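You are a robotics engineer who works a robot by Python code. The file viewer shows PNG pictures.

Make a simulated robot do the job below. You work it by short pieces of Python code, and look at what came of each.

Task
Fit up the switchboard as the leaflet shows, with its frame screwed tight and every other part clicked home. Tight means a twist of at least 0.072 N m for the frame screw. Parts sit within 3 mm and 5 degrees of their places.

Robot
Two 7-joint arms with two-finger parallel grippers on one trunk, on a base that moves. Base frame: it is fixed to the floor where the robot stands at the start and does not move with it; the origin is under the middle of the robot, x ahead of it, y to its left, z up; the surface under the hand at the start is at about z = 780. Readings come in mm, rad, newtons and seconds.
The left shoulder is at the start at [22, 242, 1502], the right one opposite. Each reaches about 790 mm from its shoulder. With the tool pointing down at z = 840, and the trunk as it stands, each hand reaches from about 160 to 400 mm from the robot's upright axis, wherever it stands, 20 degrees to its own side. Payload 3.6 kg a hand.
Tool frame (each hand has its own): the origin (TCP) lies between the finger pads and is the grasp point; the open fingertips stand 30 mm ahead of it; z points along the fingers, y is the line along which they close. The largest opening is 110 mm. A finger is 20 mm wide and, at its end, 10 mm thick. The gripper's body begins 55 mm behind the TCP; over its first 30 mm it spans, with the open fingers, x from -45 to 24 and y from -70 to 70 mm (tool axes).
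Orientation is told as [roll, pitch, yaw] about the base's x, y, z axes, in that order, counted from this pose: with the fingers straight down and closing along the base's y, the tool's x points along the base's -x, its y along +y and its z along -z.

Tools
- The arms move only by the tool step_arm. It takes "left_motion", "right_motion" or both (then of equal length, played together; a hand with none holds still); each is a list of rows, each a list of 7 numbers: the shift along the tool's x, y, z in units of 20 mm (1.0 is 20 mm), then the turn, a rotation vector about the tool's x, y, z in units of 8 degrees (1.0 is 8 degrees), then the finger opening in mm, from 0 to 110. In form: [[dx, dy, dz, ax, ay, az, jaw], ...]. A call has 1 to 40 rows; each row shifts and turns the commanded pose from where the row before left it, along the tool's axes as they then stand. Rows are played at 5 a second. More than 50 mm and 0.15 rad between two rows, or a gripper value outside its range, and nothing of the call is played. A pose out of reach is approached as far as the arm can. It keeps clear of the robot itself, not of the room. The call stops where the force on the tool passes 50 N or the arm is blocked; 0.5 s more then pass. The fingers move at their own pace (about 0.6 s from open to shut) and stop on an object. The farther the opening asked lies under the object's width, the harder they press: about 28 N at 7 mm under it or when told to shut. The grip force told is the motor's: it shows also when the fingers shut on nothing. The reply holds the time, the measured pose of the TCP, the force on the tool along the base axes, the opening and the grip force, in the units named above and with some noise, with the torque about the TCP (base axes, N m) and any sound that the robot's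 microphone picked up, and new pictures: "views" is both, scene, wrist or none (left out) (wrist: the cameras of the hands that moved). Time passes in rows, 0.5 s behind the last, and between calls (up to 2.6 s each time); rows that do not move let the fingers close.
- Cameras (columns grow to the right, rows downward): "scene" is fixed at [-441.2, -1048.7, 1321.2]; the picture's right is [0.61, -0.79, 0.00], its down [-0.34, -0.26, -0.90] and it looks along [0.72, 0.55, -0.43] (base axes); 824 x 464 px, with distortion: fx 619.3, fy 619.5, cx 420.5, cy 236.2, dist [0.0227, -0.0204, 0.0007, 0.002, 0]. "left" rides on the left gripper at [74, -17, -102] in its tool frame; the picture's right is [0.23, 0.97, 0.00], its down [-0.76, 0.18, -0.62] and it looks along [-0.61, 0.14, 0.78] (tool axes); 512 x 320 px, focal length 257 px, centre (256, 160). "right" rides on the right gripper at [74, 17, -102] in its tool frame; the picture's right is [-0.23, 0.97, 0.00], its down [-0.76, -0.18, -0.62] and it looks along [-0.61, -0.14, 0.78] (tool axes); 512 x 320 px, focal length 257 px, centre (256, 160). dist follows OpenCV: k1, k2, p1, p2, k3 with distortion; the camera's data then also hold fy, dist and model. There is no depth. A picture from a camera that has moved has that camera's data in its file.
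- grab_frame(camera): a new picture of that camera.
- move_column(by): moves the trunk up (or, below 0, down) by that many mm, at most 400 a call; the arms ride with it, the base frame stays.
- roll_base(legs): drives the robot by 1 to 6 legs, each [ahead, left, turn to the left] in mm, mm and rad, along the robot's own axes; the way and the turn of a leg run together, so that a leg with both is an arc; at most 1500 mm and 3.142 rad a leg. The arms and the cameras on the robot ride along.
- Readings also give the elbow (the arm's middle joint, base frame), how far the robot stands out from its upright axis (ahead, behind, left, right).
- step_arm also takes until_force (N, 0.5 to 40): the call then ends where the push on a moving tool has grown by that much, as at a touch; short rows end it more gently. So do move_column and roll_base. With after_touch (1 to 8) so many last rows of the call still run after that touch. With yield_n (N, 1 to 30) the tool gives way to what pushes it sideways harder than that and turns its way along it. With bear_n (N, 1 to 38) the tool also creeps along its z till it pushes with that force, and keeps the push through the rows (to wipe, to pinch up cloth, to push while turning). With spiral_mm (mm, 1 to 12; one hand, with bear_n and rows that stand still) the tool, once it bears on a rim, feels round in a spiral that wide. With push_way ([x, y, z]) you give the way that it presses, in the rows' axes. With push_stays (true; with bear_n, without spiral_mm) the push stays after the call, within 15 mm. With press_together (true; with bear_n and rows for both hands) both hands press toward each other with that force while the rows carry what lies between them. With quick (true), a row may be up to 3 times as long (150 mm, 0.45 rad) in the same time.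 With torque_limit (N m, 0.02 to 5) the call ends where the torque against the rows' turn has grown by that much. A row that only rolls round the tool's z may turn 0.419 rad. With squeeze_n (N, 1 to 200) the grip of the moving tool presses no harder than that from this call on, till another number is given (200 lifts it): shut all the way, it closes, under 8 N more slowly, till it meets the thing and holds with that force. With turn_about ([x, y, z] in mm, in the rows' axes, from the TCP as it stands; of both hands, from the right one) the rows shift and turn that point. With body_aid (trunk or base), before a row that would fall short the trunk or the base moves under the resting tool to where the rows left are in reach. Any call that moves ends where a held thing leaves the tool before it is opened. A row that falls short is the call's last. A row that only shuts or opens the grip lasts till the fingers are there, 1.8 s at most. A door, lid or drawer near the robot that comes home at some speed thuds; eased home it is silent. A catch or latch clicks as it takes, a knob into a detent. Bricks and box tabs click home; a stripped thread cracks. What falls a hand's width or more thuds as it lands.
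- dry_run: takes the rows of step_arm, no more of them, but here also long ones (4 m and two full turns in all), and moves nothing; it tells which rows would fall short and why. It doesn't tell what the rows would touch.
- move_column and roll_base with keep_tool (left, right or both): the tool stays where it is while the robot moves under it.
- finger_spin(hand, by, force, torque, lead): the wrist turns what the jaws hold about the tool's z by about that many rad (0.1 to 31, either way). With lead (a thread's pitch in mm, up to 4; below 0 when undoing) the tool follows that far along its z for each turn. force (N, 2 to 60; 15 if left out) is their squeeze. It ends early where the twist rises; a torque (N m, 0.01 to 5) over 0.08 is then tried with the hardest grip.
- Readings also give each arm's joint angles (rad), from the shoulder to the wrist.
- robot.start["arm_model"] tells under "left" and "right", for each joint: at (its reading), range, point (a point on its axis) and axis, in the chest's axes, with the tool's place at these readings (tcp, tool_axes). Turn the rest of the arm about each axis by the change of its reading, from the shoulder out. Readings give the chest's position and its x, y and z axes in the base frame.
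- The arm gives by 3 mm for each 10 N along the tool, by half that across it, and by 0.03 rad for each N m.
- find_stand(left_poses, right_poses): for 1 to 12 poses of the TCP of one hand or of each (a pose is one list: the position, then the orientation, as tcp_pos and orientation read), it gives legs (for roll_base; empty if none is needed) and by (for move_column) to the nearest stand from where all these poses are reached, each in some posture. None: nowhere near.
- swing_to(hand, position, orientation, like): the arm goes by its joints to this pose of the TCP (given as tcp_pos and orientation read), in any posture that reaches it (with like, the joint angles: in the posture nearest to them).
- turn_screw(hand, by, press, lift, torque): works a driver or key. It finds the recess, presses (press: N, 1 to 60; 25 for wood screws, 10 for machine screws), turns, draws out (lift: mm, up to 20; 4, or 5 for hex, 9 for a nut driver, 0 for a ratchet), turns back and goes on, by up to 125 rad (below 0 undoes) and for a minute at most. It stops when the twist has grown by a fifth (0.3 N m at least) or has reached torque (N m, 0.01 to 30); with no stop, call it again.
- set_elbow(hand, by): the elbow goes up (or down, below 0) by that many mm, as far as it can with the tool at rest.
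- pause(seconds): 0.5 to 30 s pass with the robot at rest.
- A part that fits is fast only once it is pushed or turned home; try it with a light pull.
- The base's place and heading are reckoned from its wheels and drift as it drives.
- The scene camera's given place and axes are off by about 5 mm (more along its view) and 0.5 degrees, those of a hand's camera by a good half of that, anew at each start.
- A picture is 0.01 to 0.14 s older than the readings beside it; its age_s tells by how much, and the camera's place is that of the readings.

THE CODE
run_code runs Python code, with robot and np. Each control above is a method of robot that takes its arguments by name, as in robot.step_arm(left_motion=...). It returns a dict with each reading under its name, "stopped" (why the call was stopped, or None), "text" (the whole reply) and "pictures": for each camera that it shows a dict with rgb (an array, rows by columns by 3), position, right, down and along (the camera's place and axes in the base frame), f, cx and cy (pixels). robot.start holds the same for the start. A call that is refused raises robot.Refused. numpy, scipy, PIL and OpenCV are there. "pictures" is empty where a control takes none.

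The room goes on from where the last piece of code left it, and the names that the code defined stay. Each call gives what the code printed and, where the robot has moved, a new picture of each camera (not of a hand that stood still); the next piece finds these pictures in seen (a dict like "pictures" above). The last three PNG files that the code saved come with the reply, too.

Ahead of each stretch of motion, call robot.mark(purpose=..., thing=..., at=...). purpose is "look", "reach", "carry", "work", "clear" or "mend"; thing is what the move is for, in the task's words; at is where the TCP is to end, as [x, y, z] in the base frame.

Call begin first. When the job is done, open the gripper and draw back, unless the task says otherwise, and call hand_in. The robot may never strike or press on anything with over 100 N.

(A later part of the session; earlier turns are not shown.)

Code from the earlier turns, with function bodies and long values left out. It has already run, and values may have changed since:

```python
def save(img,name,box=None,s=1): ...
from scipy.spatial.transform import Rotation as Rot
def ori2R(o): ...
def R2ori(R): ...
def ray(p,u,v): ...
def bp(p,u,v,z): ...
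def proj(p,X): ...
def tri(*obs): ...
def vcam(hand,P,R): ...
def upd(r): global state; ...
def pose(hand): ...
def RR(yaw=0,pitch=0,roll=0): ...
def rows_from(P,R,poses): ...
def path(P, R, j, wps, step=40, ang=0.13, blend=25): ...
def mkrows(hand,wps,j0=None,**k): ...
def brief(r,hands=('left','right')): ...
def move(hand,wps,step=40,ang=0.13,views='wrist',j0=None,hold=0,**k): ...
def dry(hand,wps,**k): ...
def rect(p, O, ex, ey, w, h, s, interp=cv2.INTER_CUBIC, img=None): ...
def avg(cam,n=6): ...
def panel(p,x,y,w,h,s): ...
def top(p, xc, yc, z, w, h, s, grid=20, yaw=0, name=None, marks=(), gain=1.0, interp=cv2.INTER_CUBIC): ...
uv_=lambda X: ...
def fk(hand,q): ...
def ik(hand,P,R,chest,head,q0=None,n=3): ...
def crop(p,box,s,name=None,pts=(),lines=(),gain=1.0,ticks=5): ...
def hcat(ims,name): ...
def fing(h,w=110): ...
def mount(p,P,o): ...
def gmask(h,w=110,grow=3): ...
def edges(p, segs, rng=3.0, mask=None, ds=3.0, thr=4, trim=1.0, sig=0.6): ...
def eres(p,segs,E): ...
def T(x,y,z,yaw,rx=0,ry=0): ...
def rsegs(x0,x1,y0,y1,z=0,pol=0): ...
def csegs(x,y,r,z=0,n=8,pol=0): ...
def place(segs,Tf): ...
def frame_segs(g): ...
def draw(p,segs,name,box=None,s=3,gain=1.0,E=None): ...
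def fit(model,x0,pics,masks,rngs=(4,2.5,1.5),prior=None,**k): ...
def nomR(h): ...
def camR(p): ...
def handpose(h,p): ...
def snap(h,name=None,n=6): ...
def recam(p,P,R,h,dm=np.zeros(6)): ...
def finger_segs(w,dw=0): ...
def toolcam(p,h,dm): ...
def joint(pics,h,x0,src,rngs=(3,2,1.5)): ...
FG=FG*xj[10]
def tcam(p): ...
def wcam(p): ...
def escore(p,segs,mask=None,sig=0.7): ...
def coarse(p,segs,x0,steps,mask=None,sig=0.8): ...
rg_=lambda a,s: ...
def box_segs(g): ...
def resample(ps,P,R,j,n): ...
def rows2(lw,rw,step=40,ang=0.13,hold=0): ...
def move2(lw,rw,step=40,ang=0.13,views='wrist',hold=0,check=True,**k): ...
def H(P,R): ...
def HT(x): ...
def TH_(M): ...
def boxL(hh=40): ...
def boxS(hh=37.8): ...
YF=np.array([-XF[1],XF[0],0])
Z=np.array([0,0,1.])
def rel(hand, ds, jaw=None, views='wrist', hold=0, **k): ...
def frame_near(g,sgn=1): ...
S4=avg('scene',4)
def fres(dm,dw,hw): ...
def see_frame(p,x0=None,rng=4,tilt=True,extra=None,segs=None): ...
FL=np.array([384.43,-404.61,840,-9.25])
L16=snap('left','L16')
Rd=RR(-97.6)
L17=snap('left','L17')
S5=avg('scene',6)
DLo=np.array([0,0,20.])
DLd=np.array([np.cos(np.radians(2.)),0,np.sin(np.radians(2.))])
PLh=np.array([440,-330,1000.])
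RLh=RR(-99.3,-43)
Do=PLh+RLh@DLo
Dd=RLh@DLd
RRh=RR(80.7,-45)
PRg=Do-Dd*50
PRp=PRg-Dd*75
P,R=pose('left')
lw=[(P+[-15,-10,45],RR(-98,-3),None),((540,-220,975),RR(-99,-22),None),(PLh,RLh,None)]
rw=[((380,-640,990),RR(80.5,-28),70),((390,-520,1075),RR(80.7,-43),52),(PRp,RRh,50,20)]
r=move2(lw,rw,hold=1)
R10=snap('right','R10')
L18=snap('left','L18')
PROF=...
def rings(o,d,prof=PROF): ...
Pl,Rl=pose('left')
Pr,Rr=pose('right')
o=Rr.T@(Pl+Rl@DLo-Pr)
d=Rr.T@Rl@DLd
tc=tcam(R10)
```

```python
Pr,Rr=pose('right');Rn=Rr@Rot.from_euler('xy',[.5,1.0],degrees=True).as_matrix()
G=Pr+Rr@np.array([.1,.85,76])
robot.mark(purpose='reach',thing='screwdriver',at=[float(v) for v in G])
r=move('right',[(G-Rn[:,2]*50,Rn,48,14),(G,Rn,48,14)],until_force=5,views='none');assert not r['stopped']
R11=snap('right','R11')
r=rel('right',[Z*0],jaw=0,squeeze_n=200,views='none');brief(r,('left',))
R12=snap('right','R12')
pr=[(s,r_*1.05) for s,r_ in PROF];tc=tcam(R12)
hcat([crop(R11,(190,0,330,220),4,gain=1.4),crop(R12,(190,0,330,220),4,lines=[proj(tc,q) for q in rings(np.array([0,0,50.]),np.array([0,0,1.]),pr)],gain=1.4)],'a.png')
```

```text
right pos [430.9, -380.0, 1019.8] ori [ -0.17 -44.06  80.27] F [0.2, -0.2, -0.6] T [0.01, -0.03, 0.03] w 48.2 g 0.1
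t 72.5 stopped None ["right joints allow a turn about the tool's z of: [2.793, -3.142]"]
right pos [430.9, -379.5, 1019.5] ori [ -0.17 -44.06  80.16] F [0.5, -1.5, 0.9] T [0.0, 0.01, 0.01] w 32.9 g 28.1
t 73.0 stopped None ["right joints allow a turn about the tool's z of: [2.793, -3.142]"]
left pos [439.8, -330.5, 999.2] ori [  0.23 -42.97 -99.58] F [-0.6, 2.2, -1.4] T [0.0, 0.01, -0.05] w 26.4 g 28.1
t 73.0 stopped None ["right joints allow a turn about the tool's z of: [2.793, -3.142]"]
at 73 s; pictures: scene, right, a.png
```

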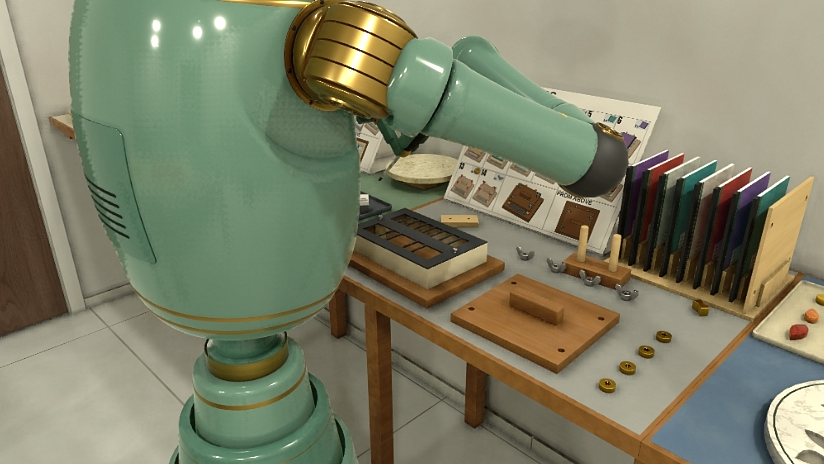

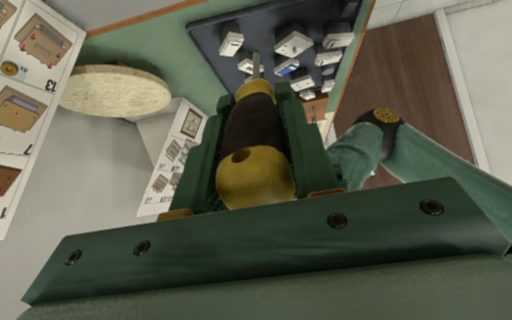

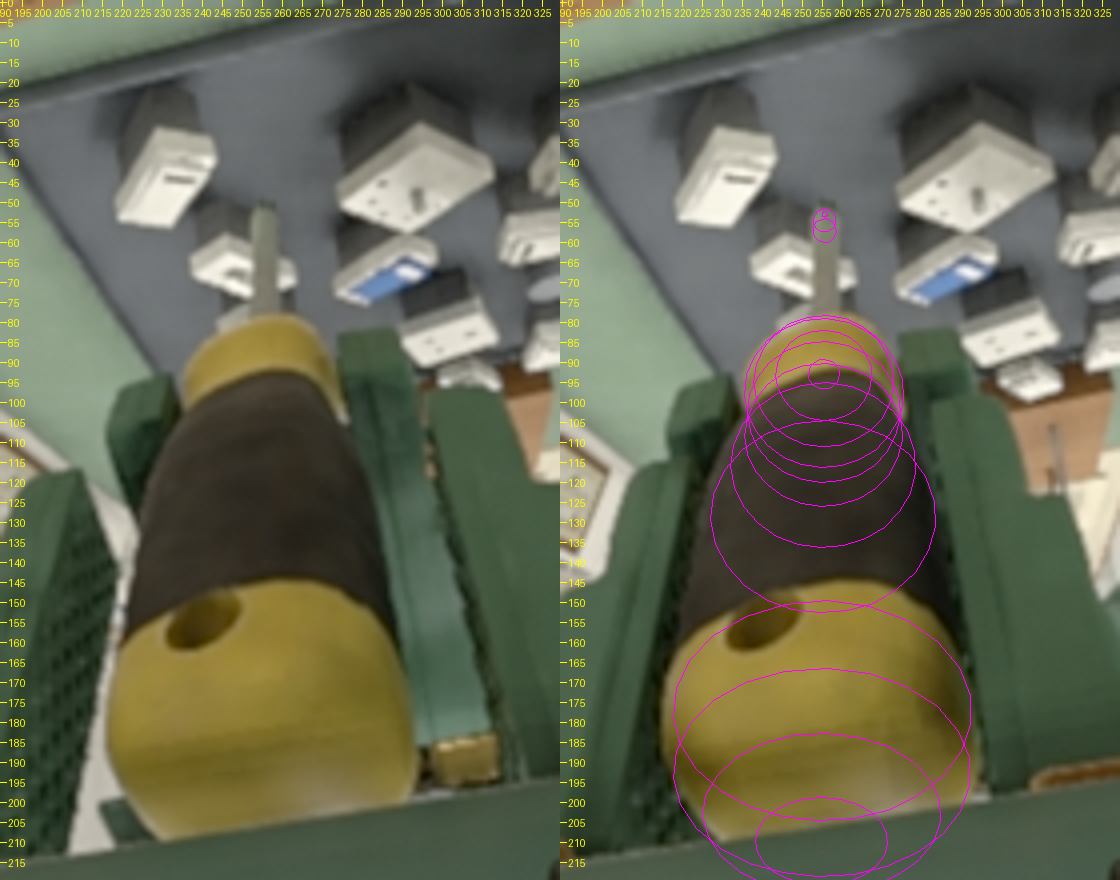

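```python
HAND=dict(L=pose('left'),R=pose('right'))
robot.mark(purpose='clear',thing='screwdriver',at=[445,-160,940])
r=rel('left',[Z*0],jaw=52,views='none')
Pl,Rl=pose('left');Pr,Rr=pose('right')
TD=np.array([0,0,164.]);Rv=RR(80.7)
G=np.array([401.5,-305.7,838.5+9+10])-Rv@TD
robot.mark(purpose='carry',thing='screwdriver',at=[float(v) for v in G])
lw=[(Pl-Rl[:,2]*50,Rl,52,25),((450,-225,1020),Rl,52,30),((445,-160,940),Rl,52,20)]
rw=[(Pr,Rr,0),(Pr+1e-3,Rr,0),(Pr,Rr,0),(Pr+1e-3,Rr,0),(G,Rv,0,12)]
r=move2(lw,rw,hold=1)
print(r['left_elbow'],r['right_elbow'],r['right_joint angles'])
R13=snap('right','R13');L19=snap('left','L19');S6=avg('scene',6)
q=proj(wcam(L19),[401,-306,850])[0].astype(int)
hcat([crop(R13,(235,30,275,80),13,gain=1.5),crop(L19,(q[0]-20,q[1]-20,q[0]+20,q[1]+30),13,gain=1.3),crop(S6,(368,195,393,225),20,gain=1.3)],'a.png')
```

```text
left pos [438.0, -329.0, 999.7] ori [  0.23 -42.97 -99.47] F [0.8, 1.1, 1.4] T [0.01, 0.02, 0.01] w 52.4 g 0.1
t 74.0 stopped None ["left joints allow a turn about the tool's z of: [3.491, -2.967]"]
left pos [445.1, -162.2, 939.0] ori [  0.11 -42.97 -99.58] F [-0.5, 0.7, 0.8] T [0.04, 0.03, 0.01] w 52.4 g 0.1
right pos [402.8, -304.9, 1021.8] ori [-0.46  0.29 81.13] F [0.1, -0.6, 0.6] T [0.04, -0.02, 0.0] w 33.0 g 28.0
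t 76.7 stopped None ["left joints allow a turn about the tool's z of: [3.142, -3.665]", "right joints allow a turn about the tool's z of: [2.967, -4.363]"]
[225.7, 83.4, 972.8] [378.9, -592.8, 1218.8] [1.74, -0.054, -1.6, 1.724, 2.192, -1.864, 0.782]
at 77 s; pictures: scene, right, left, a.png
```

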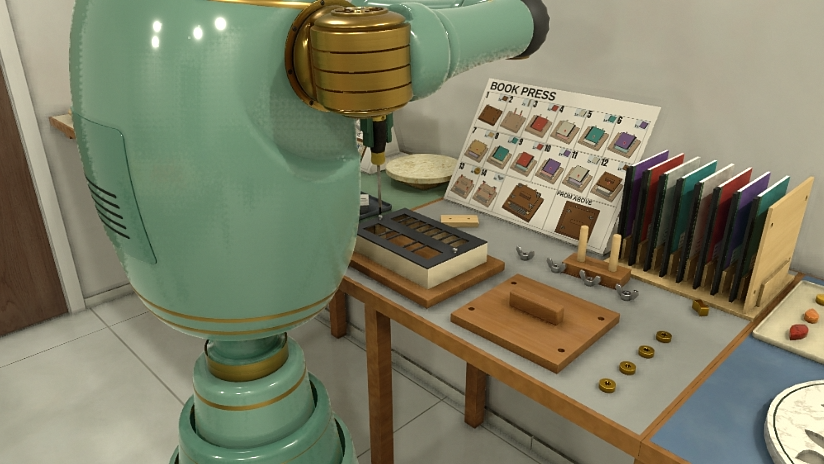

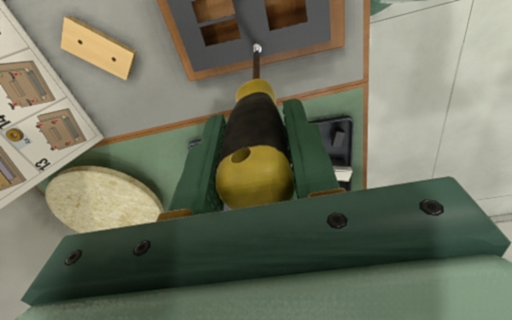

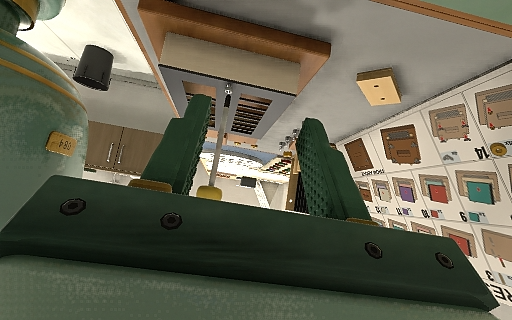

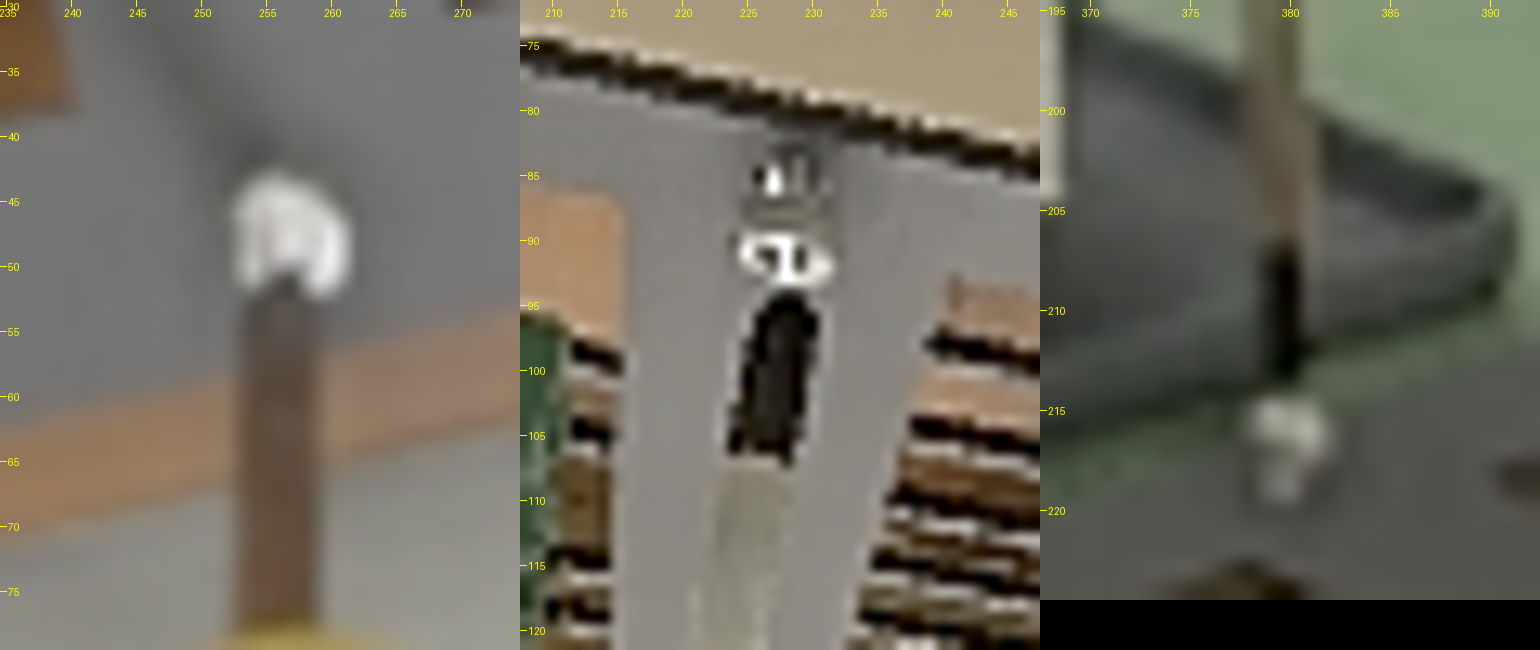

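```python
def offset(X,obs):
    A=[];b=[]
    for c,d,w in obs:
        J=np.stack([(proj(c,X+e_)-proj(c,X))[0] for e_ in np.eye(3)],1);A.append(J*np.array(w)[:,None]);b.append(np.array(d)*w)
    A=np.vstack(A);b=np.concatenate(b);s=np.linalg.lstsq(A,b,rcond=None)[0];return s,A@s-b
X=np.array([401.5,-305.7,848])
print(offset(X,[(wcam(R13),(-.9,4.3),(1,.7)),(wcam(L19),(.3,2.3),(1,.7)),(S6,(-.2,-1.8),(1.5,1))]))
print('head',tri((wcam(R13),257,47.7),(wcam(L19),227.9,91.5)),'tip',tri((wcam(R13),256.1,52),(wcam(L19),228.2,93.8)))
cl=wcam(L19);Pr,Rr=pose('right')
for q in[(226.3,106.5),(224.5,120)]: 
    o,d=ray(cl,*q);t=((X-o)@YF)/(d@YF);print(o+t*d)
crop(L19,(185,75,250,205),9,'a.png',gain=1.2)
```

```text
(array([1.65, 2.28, 3.43]), array([ 0.21, -0.37,  0.42, -0.05, -0.27, -0.34]))
head (array([ 401.02, -306.97,  848.24]), [1.2, 1.2]) tip (array([ 402.65, -304.34,  851.99]), [1.5, 1.5])
[ 401.37 -305.68  866.  ]
[ 402.1  -305.8   881.36]
at 77 s; pictures: a.png
```

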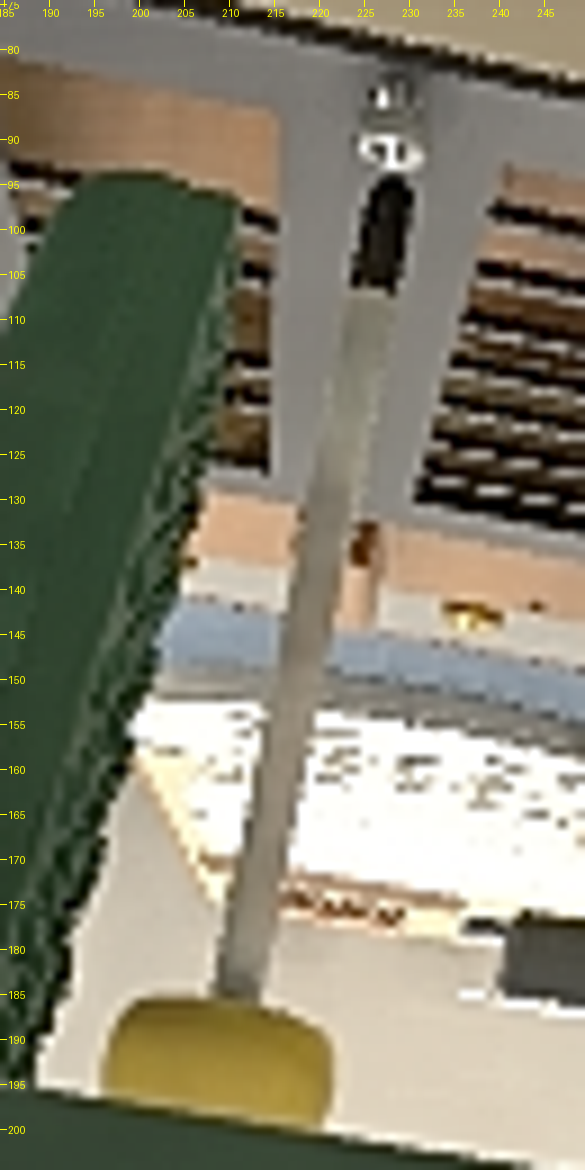

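```python
robot.mark(purpose='work',thing='frame screw',at=[401.3,-307,1023.5])
r=rel('right',[np.array([-1.5,-2.1,2.])],views='none',hold=1)
R13=snap('right','R13');L19=snap('left','L19');S6=avg('scene',6)
hcat([crop(R13,(235,30,275,80),13,gain=1.5),crop(L19,(q[0]*0+208,72,248,122),13,gain=1.3),crop(S6,(368,195,393,225),20,gain=1.3)],'a.png')
```

```text
right pos [399.5, -305.5, 1023.7] ori [-0.46  0.17 81.13] F [0.2, 0.3, -0.6] T [-0.03, 0.0, 0.02] w 33.0 g 28.3
t 77.6 stopped None ["right joints allow a turn about the tool's z of: [2.967, -4.363]"]
Traceback (most recent call last):
  File "code54", line 5, in <module>
    hcat([crop(R13,(235,30,275,80),13,gain=1.5),crop(L19,(q[0]*0+208,72,248,122),13,gain=1.3),crop(S6,(368,195,393,225),20,gain=1.3)],'a.png')
                                                ~~~~^^^^^^^^^^^^^^^^^^^^^^^^^^^^^^^^^^^^^^^^^
  File "code13", line 5, in crop
    im=Image.fromarray(a).crop(box).resize(((box[2]-box[0])*s,(box[3]-box[1])*s),Image.BICUBIC);d=ImageDraw.Draw(im)
TypeError: 'float' object cannot be interpreted as an integer
at 78 s; pictures: scene
```

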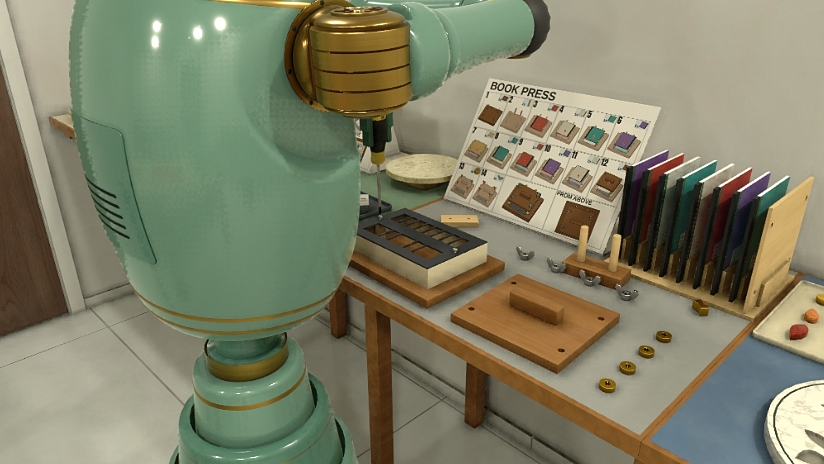

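```python
hcat([crop(R13,(235,30,275,80),13,gain=1.5),crop(L19,(208,72,248,122),13,gain=1.3),crop(S6,(368,195,393,225),20,gain=1.3)],'a.png')
```

```text
at 78 s; pictures: a.png
```

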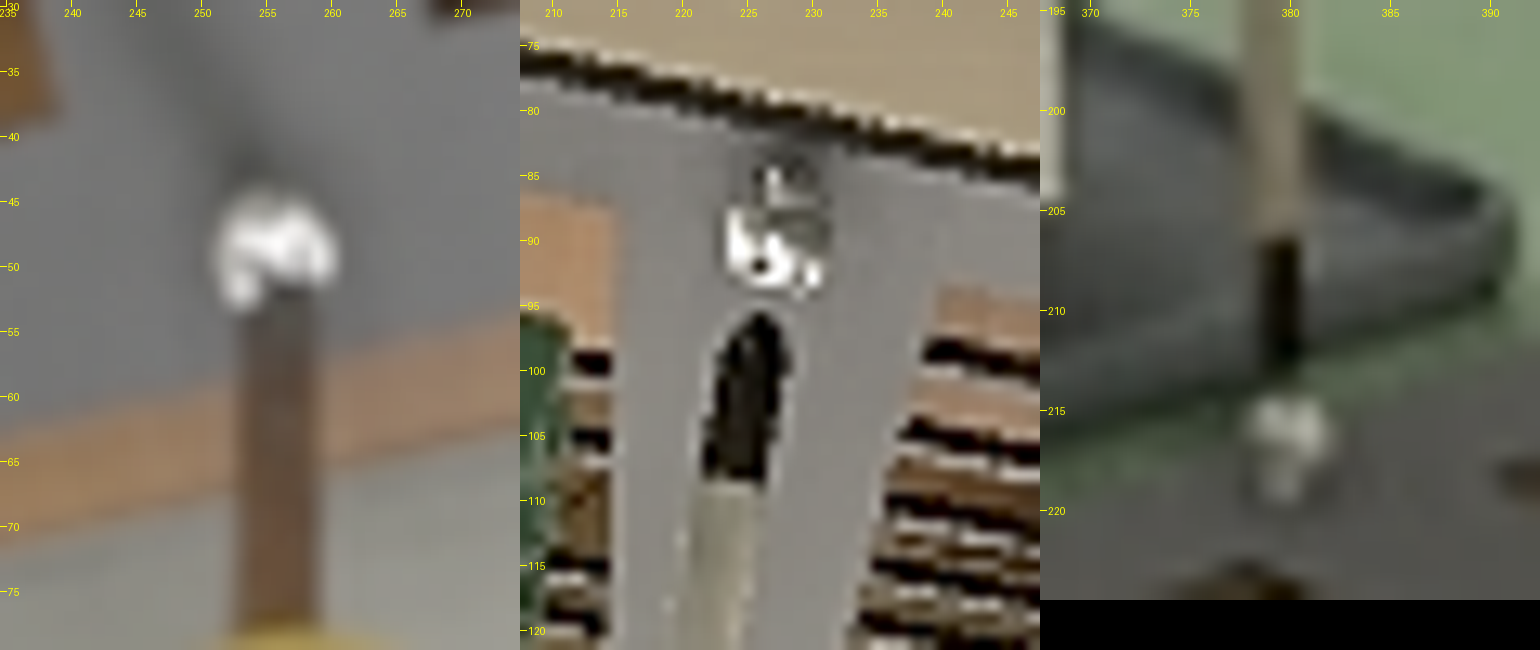

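```python
print(offset(X,[(wcam(R13),(.4,2.7),(1,.7)),(wcam(L19),(-1.1,4),(1,.7)),(S6,(-.4,-2.2),(1.5,1))]))
PS0=pose('right')
r=upd(robot.turn_screw(hand='right',by=90,press=10,lift=4,torque=0.11));print(r['text'])
R14=snap('right','R14');L20=snap('left','L20');S6=avg('scene',6)
hcat([crop(R14,(235,30,275,80),13,gain=1.5),crop(L20,(208,72,248,122),13,gain=1.3),crop(S6,(368,195,393,225),20,gain=1.3)],'a.png')
```

```text
(array([-0.09,  1.05,  5.03]), array([ 0.01, -0.22,  0.13, -0.12, -0.16, -0.28]))
time_s: 133.7
left_tcp_pos: [445.5, -161.8, 938.9]
left_orientation: [0.004, -0.75, -1.738]
left_ft_force: [0.2, 0.6, -0.7]
left_wrist_torque: [-0.01, 0.0, -0.02]
left_grip_width: 52.4
left_grip_force: 0.0
left_joint angles: [0.169, 0.7, 0.012, 2.093, 2.171, -2.046, -0.332]
left_elbow: [223.7, 83.9, 975.2]
right_tcp_pos: [400.8, -307.6, 1020.1]
right_orientation: [0.001, -0.006, -0.926]
right_ft_force: [-1.1, -0.8, -1.2]
right_wrist_torque: [0.0, 0.05, -0.01]
right_grip_width: 33.0
right_grip_force: 28.1
right_joint angles: [2.293, -0.206, -2.087, 1.735, 2.468, -1.103, 2.63]
right_elbow: [336.4, -541.4, 1364.8]
trunk travel left (down, up): [-326.0, 437.0]
robot x, y, heading: [45.4, -333.2, -0.176]
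stands out: [422.0, 302.0, 517.0, 305.0]
chest position: [89.5, -342.5, 1212.8]
chest axes: [[0.9773, -0.1707, -0.1256], [0.172, 0.9851, -0.0003], [0.1237, -0.0213, 0.9921]]
turned: 15.848
at 134 s; pictures: scene, right, a.png
```

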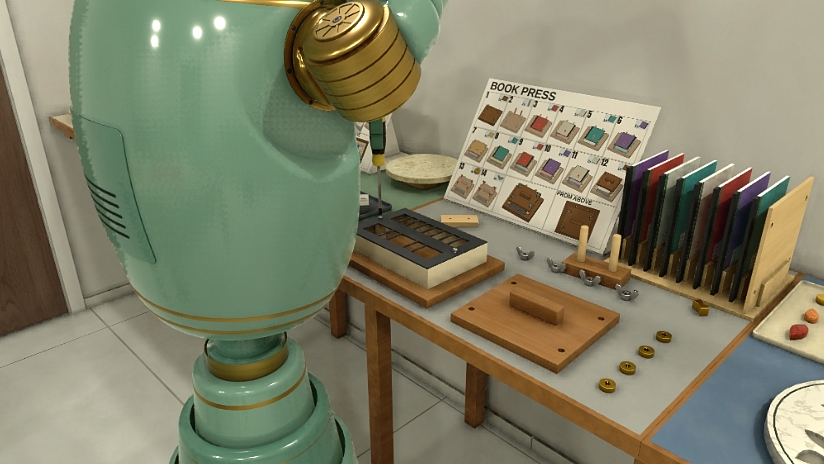

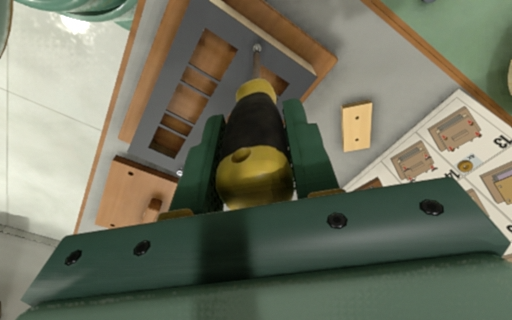

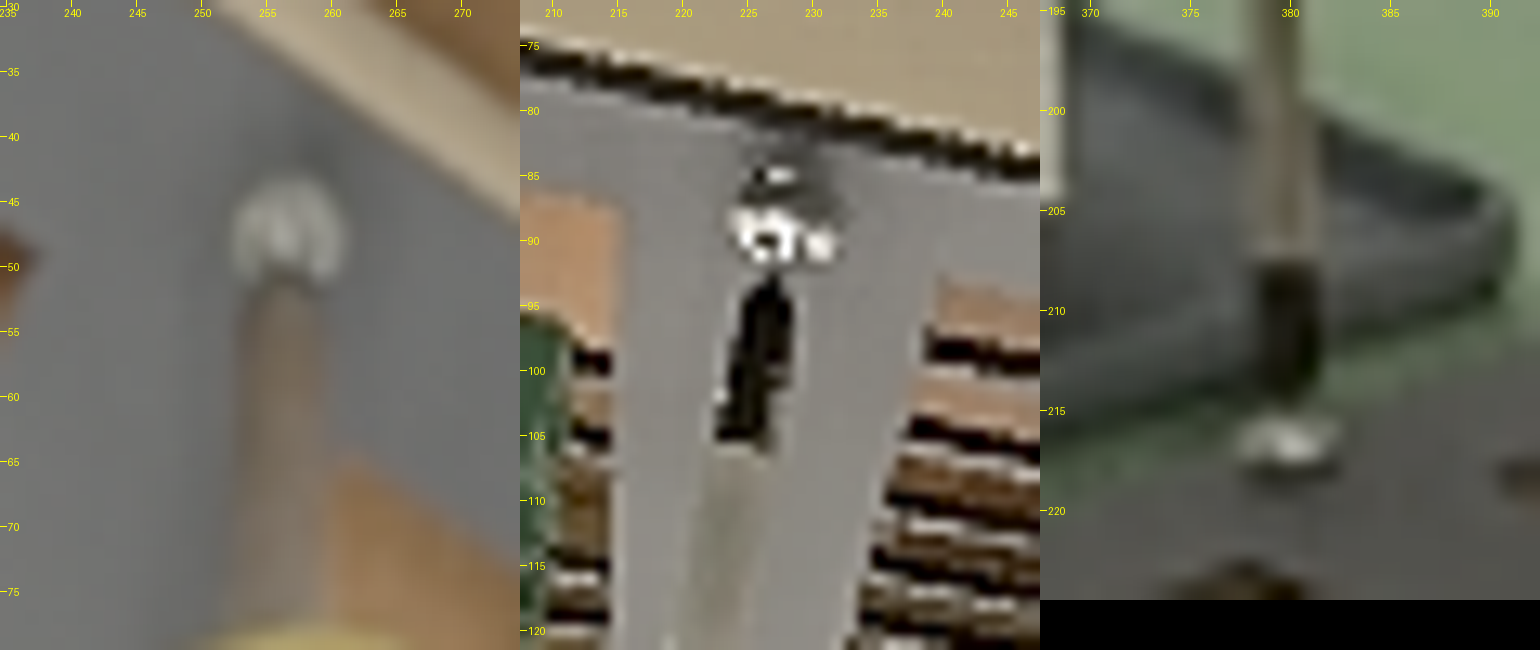

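```python
def extra(r):
    known=('left_','right_','trunk travel','robot x','stands out','chest ')
    return [l for l in r['text'].split('\n') if not l.startswith(known)]
r=upd(robot.turn_screw(hand='right',by=90,press=10,lift=4,torque=0.11));brief(r,('right',));print(r['right_joint angles'])
R14=snap('right','R14');L20=snap('left','L20');S6=avg('scene',6)
hcat([crop(R14,(235,30,275,80),13,gain=1.5),crop(L20,(208,72,248,122),13,gain=1.3),crop(S6,(368,195,393,225),20,gain=1.3)],'a.png')
```

```text
right pos [399.6, -305.3, 1013.6] ori [ -0.29   0.29 140.95] F [-0.7, 0.4, -0.7] T [-0.01, -0.01, 0.01] w 33.0 g 28.2
t 166.4 stopped the twist has grown ['turned: 10.507', 'stopped: the twist has grown']
[1.731, -0.045, -1.623, 1.738, 2.162, -1.827, -0.274]
at 166 s; pictures: scene, right, a.png
```

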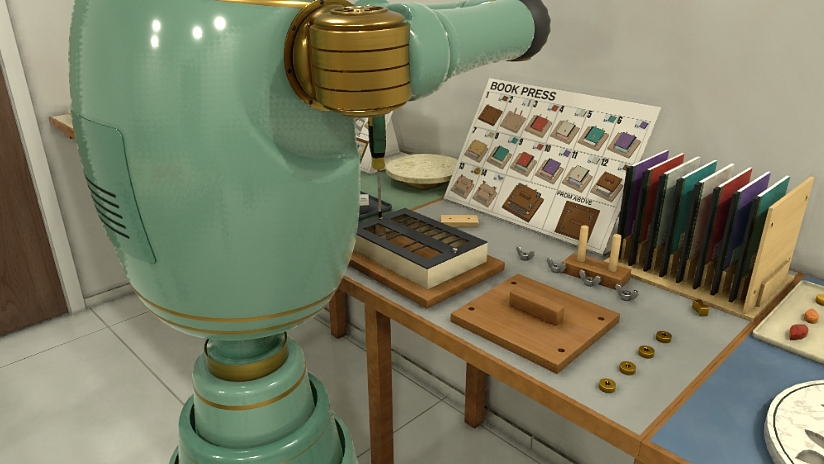

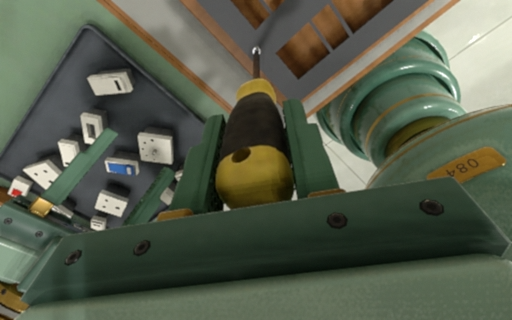

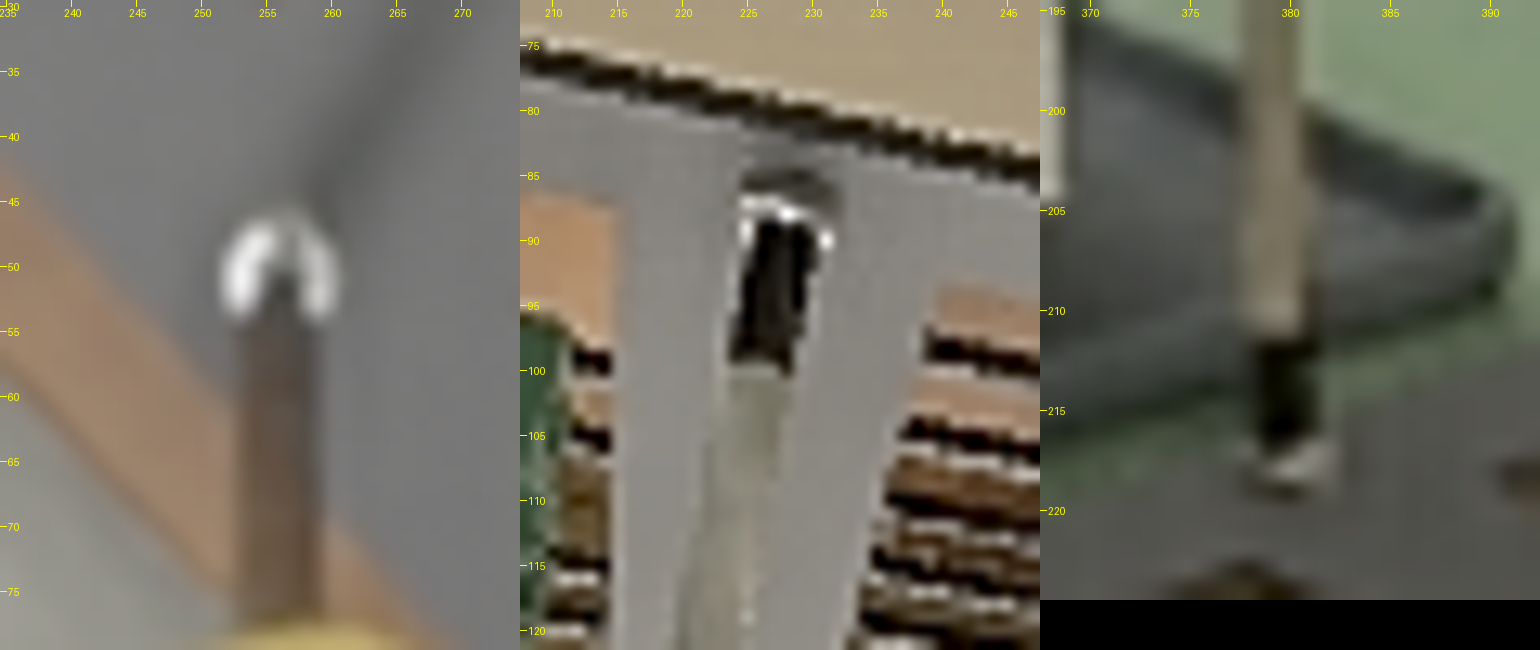

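```python
r=rel('right',[Z*3.5,Z*4],views='none',hold=1)
R15=snap('right','R15',10);L21=snap('left','L21',12);S7=avg('scene',12)
cl=wcam(L21)
x=coarse(cl,frame_near(FG),FL,[rg_(4,1),rg_(4,1),rg_(3,1),[0]],None)
x=fit(lambda x,i:place(frame_near(FG),T(*x)),x,[cl],[gmask('left',53,1)],rngs=(1.5,1,1),ds=2);print(x)
h=T(*x)([0,100.53,0])
ln=[proj(cl,q) for q in rings(h,Z,[(0,4),(3.2,4)])]
hcat([crop(L19,(218,78,238,98),25,gain=1.2,ticks=2),crop(L21,(218,78,238,98),25,gain=1.2,ticks=2),crop(L21,(218,78,238,98),25,gain=1.2,lines=ln,ticks=2)],'a.png')
hcat([crop(S4,(372,208,388,224),30,gain=1.4,ticks=2),crop(S7,(372,208,388,224),30,gain=1.4,ticks=2),crop(S7,(446,241,462,257),30,gain=1.4,ticks=2)],'b.png')
```

```text
right pos [398.7, -307.1, 1020.0] ori [ -0.34   0.29 140.72] F [0.0, -1.0, -1.0] T [0.03, -0.01, 0.0] w 33.0 g 28.7
t 167.2 stopped None ["right joints allow a turn about the tool's z of: [4.014, -3.316]"]
n [244] median res 0.07
[ 383.66 -404.22  841.73   -9.34]
at 167 s; pictures: scene, right, a.png, b.png
```

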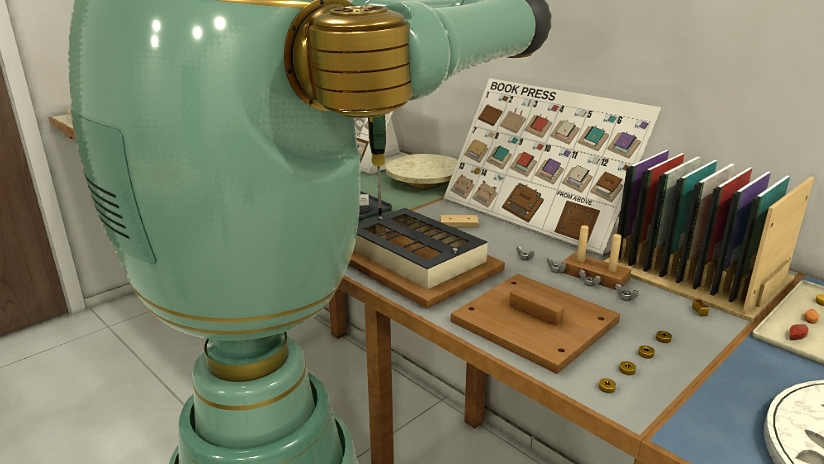

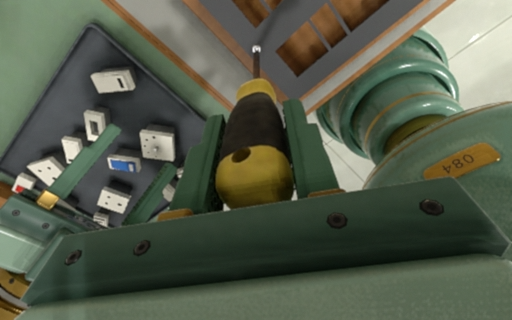

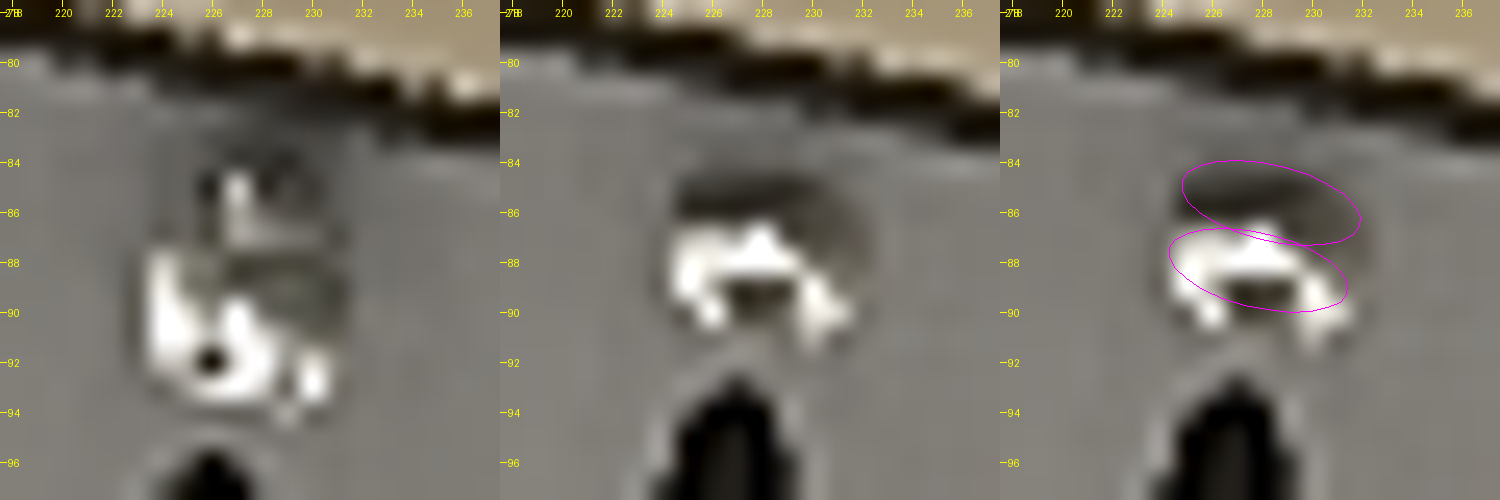

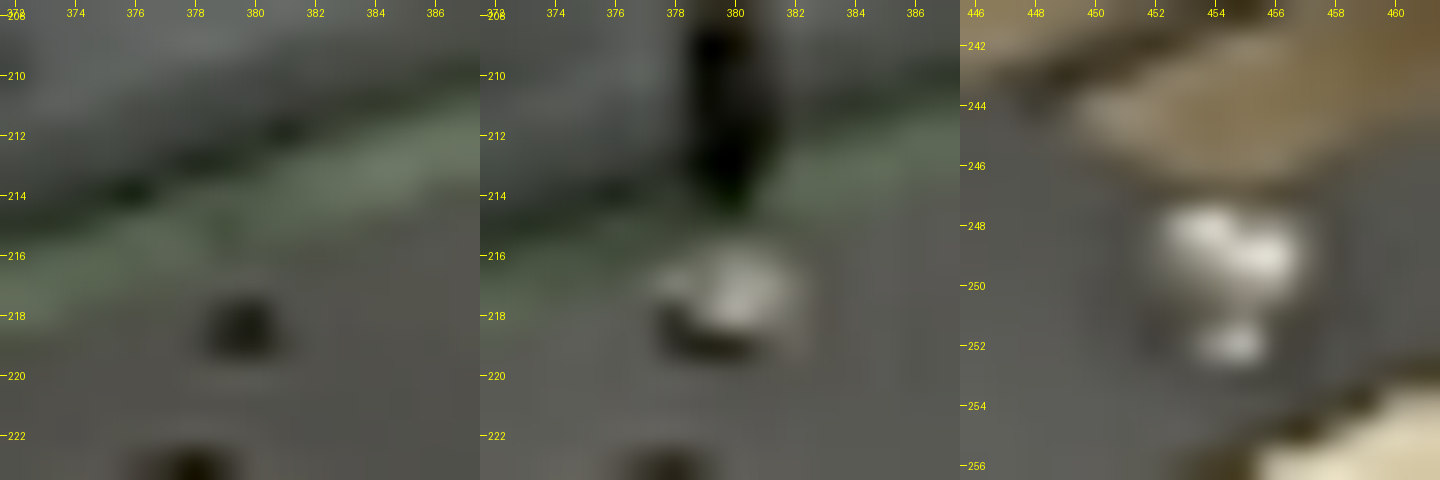

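```python
P,R=pose('right');YF=np.array([np.sin(np.radians(9.15)),np.cos(np.radians(9.15)),0]);XF=np.array([YF[1],-YF[0],0])
G=P-YF*201.07+Z*4.5
robot.mark(purpose='work',thing='frame screw',at=[float(v) for v in G])
r=move('right',[(P+Z*12-YF*12,R,0,20),(G+Z*8+YF*12,R,0),(G,R,0,10)],hold=1,views='none')
R16=snap('right','R16');L22=snap('left','L22');S7=avg('scene',8)
q=proj(wcam(L22),[369,-504,850])[0].astype(int)
hcat([crop(R16,(235,30,275,80),13,gain=1.5),crop(L22,(int(q[0])-12,int(q[1])-12,int(q[0])+12,int(q[1])+20),20,gain=1.3),crop(S7,(442,230,467,260),20,gain=1.3)],'a.png')
```

```text
right pos [367.6, -504.7, 1025.4] ori [ -0.34   0.29 140.72] F [0.3, 1.5, -0.2] T [0.0, -0.01, 0.0] w 33.0 g 28.0
t 169.4 stopped None ["right joints allow a turn about the tool's z of: [4.189, -3.142]"]
at 169 s; pictures: scene, right, a.png
```

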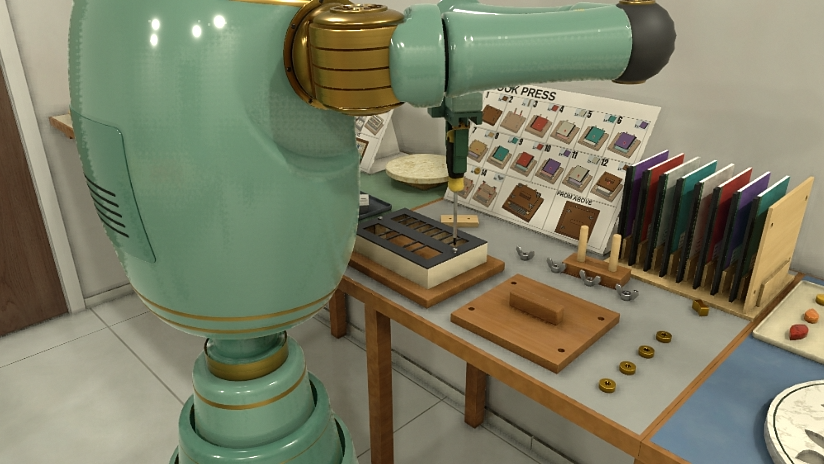

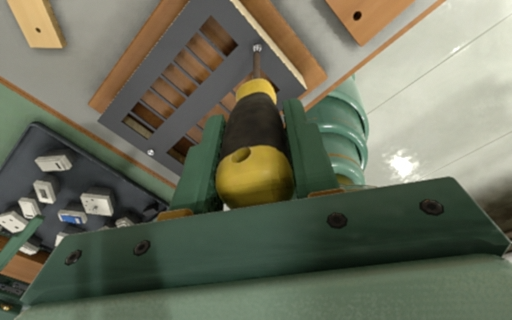

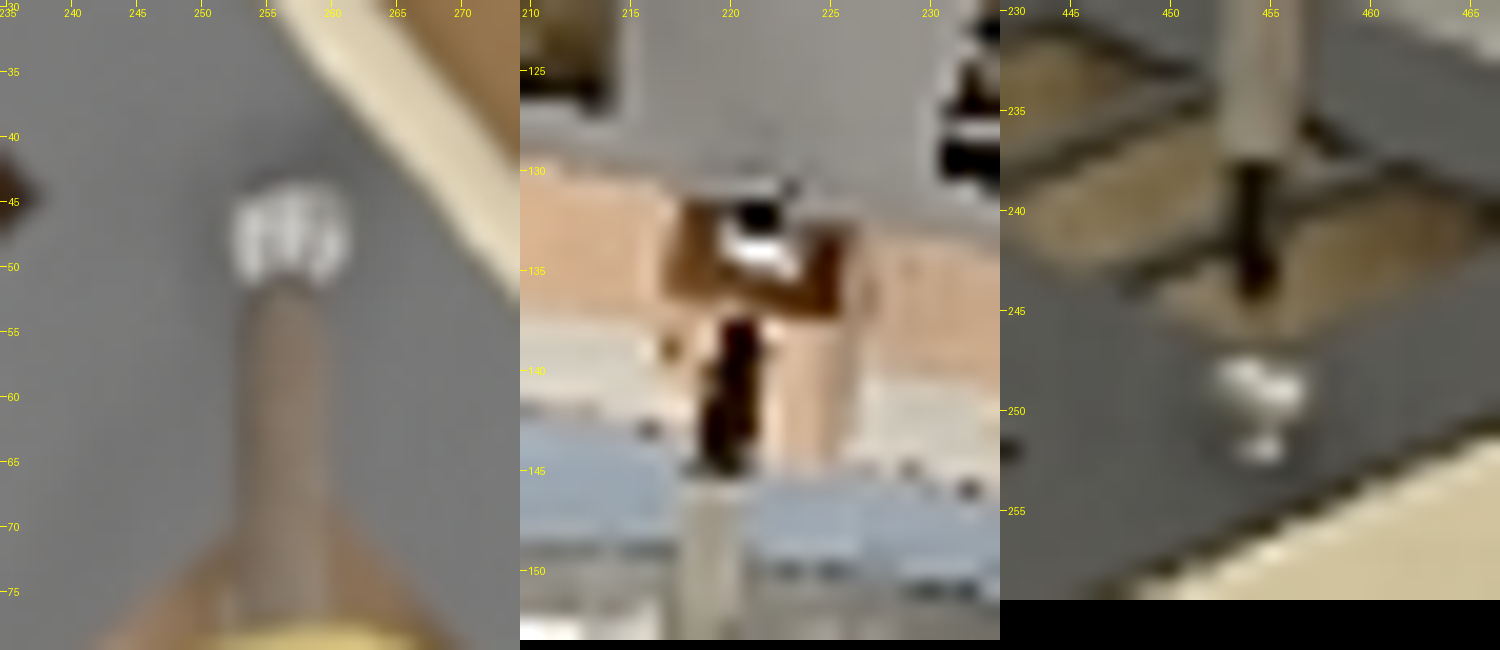

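```python
X=np.array([369.5,-504.5,848])
d,res=offset(X,[(wcam(R16),(256.2-256.7,52-47.8),(1,.7)),(wcam(L22),(220.7-221.4,137-134.2),(1,.7)),(S7,(454.2-454.6,245-248.1),(1.5,1))]);print(d,res)
if np.hypot(*d[:2])>1.0: r=rel('right',[np.array([-d[0],-d[1],-1.])],views='none')
r=upd(robot.turn_screw(hand='right',by=90,press=10,lift=4,torque=0.11));brief(r,('right',));print(r['right_joint angles'])
R16=snap('right','R16');L22=snap('left','L22');S7=avg('scene',8)
hcat([crop(R16,(235,30,275,80),13,gain=1.5),crop(L22,(210,122,234,154),20,gain=1.3),crop(S7,(442,230,467,260),20,gain=1.3)],'a.png')
```

```text
[-0.5   1.42  6.17] [-0.02 -0.74 -0.24  0.08 -0.52 -0.19]
right pos [367.8, -506.9, 1023.7] ori [ -0.46   0.29 140.72] F [-0.1, -0.2, -1.1] T [0.02, -0.01, -0.01] w 33.0 g 28.3
t 170.1 stopped None ["right joints allow a turn about the tool's z of: [4.189, -3.142]"]
right pos [367.3, -505.8, 1017.9] ori [  0.57  -0.29 -48.3 ] F [0.3, -1.0, -0.8] T [-0.03, -0.02, 0.0] w 32.8 g 28.3
t 228.6 stopped None ['turned: 17.418']
[2.243, 0.494, -2.154, 2.264, 2.114, -1.234, 2.588]
at 229 s; pictures: scene, right, a.png
```

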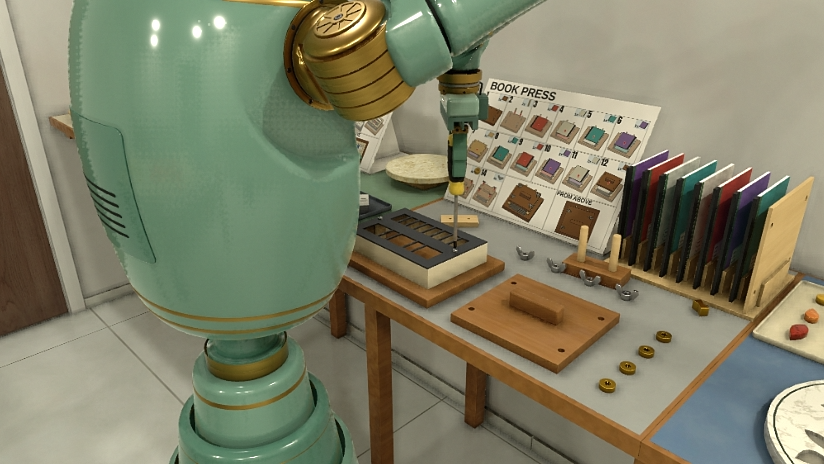

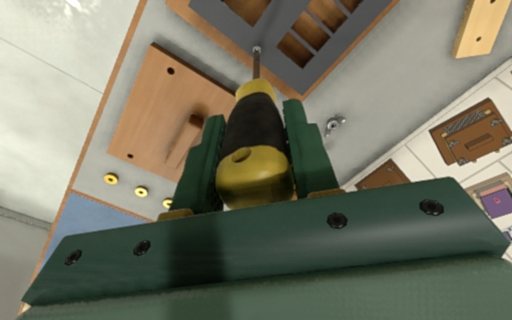

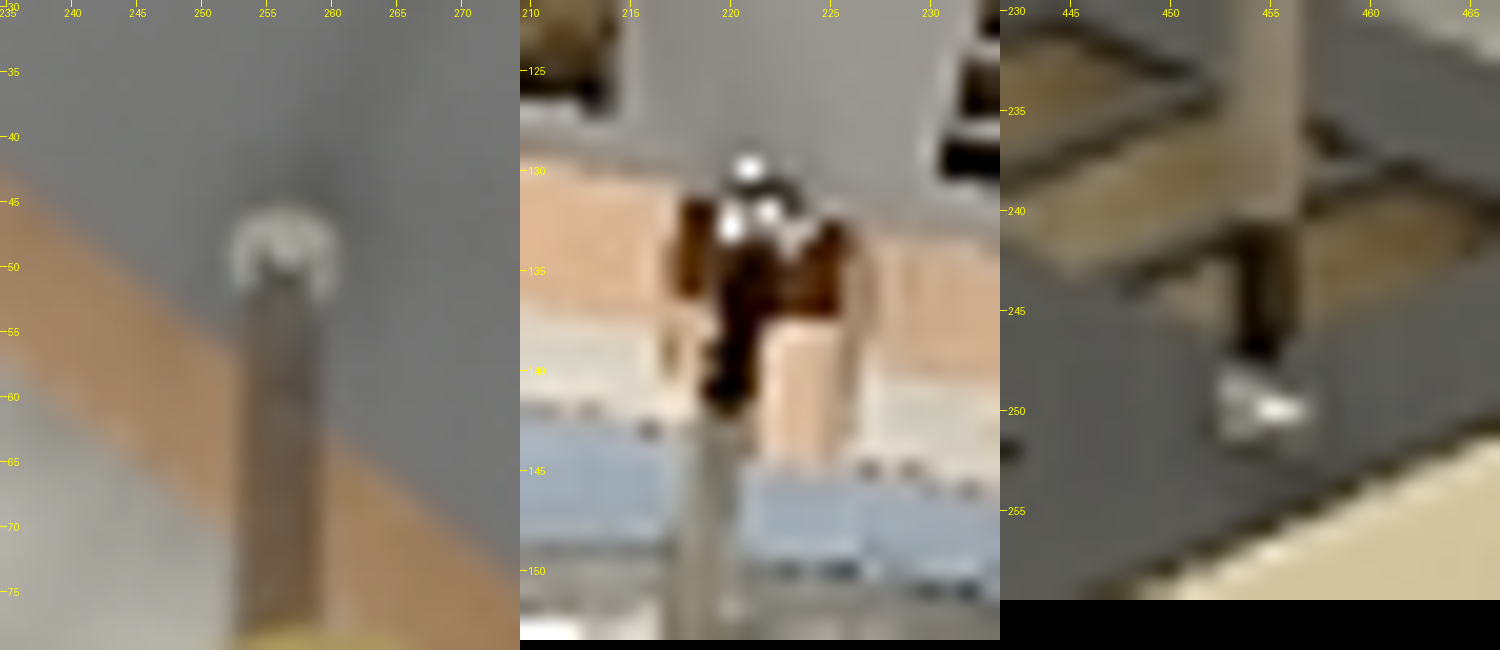

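```python
r=upd(robot.turn_screw(hand='right',by=90,press=10,lift=4,torque=0.11));brief(r,('right',));print(r['right_joint angles'],r['right_elbow'])
R16=snap('right','R16');L22=snap('left','L22');S7=avg('scene',8)
hcat([crop(R16,(235,30,275,80),13,gain=1.5),crop(L22,(210,122,234,154),20,gain=1.3),crop(S7,(442,230,467,260),20,gain=1.3)],'a.png')
```

```text
right pos [367.8, -505.8, 1012.0] ori [  0.06  -0.34 -42.51] F [-0.9, 0.6, -1.2] T [0.04, 0.03, 0.03] w 32.8 g 28.4
t 250.5 stopped the twist has grown ['turned: 9.233', 'stopped: the twist has grown']
[2.262, 0.469, -2.178, 2.258, 2.117, -1.204, 2.477] [296.7, -742.7, 1348.4]
at 250 s; pictures: scene, right, a.png
```

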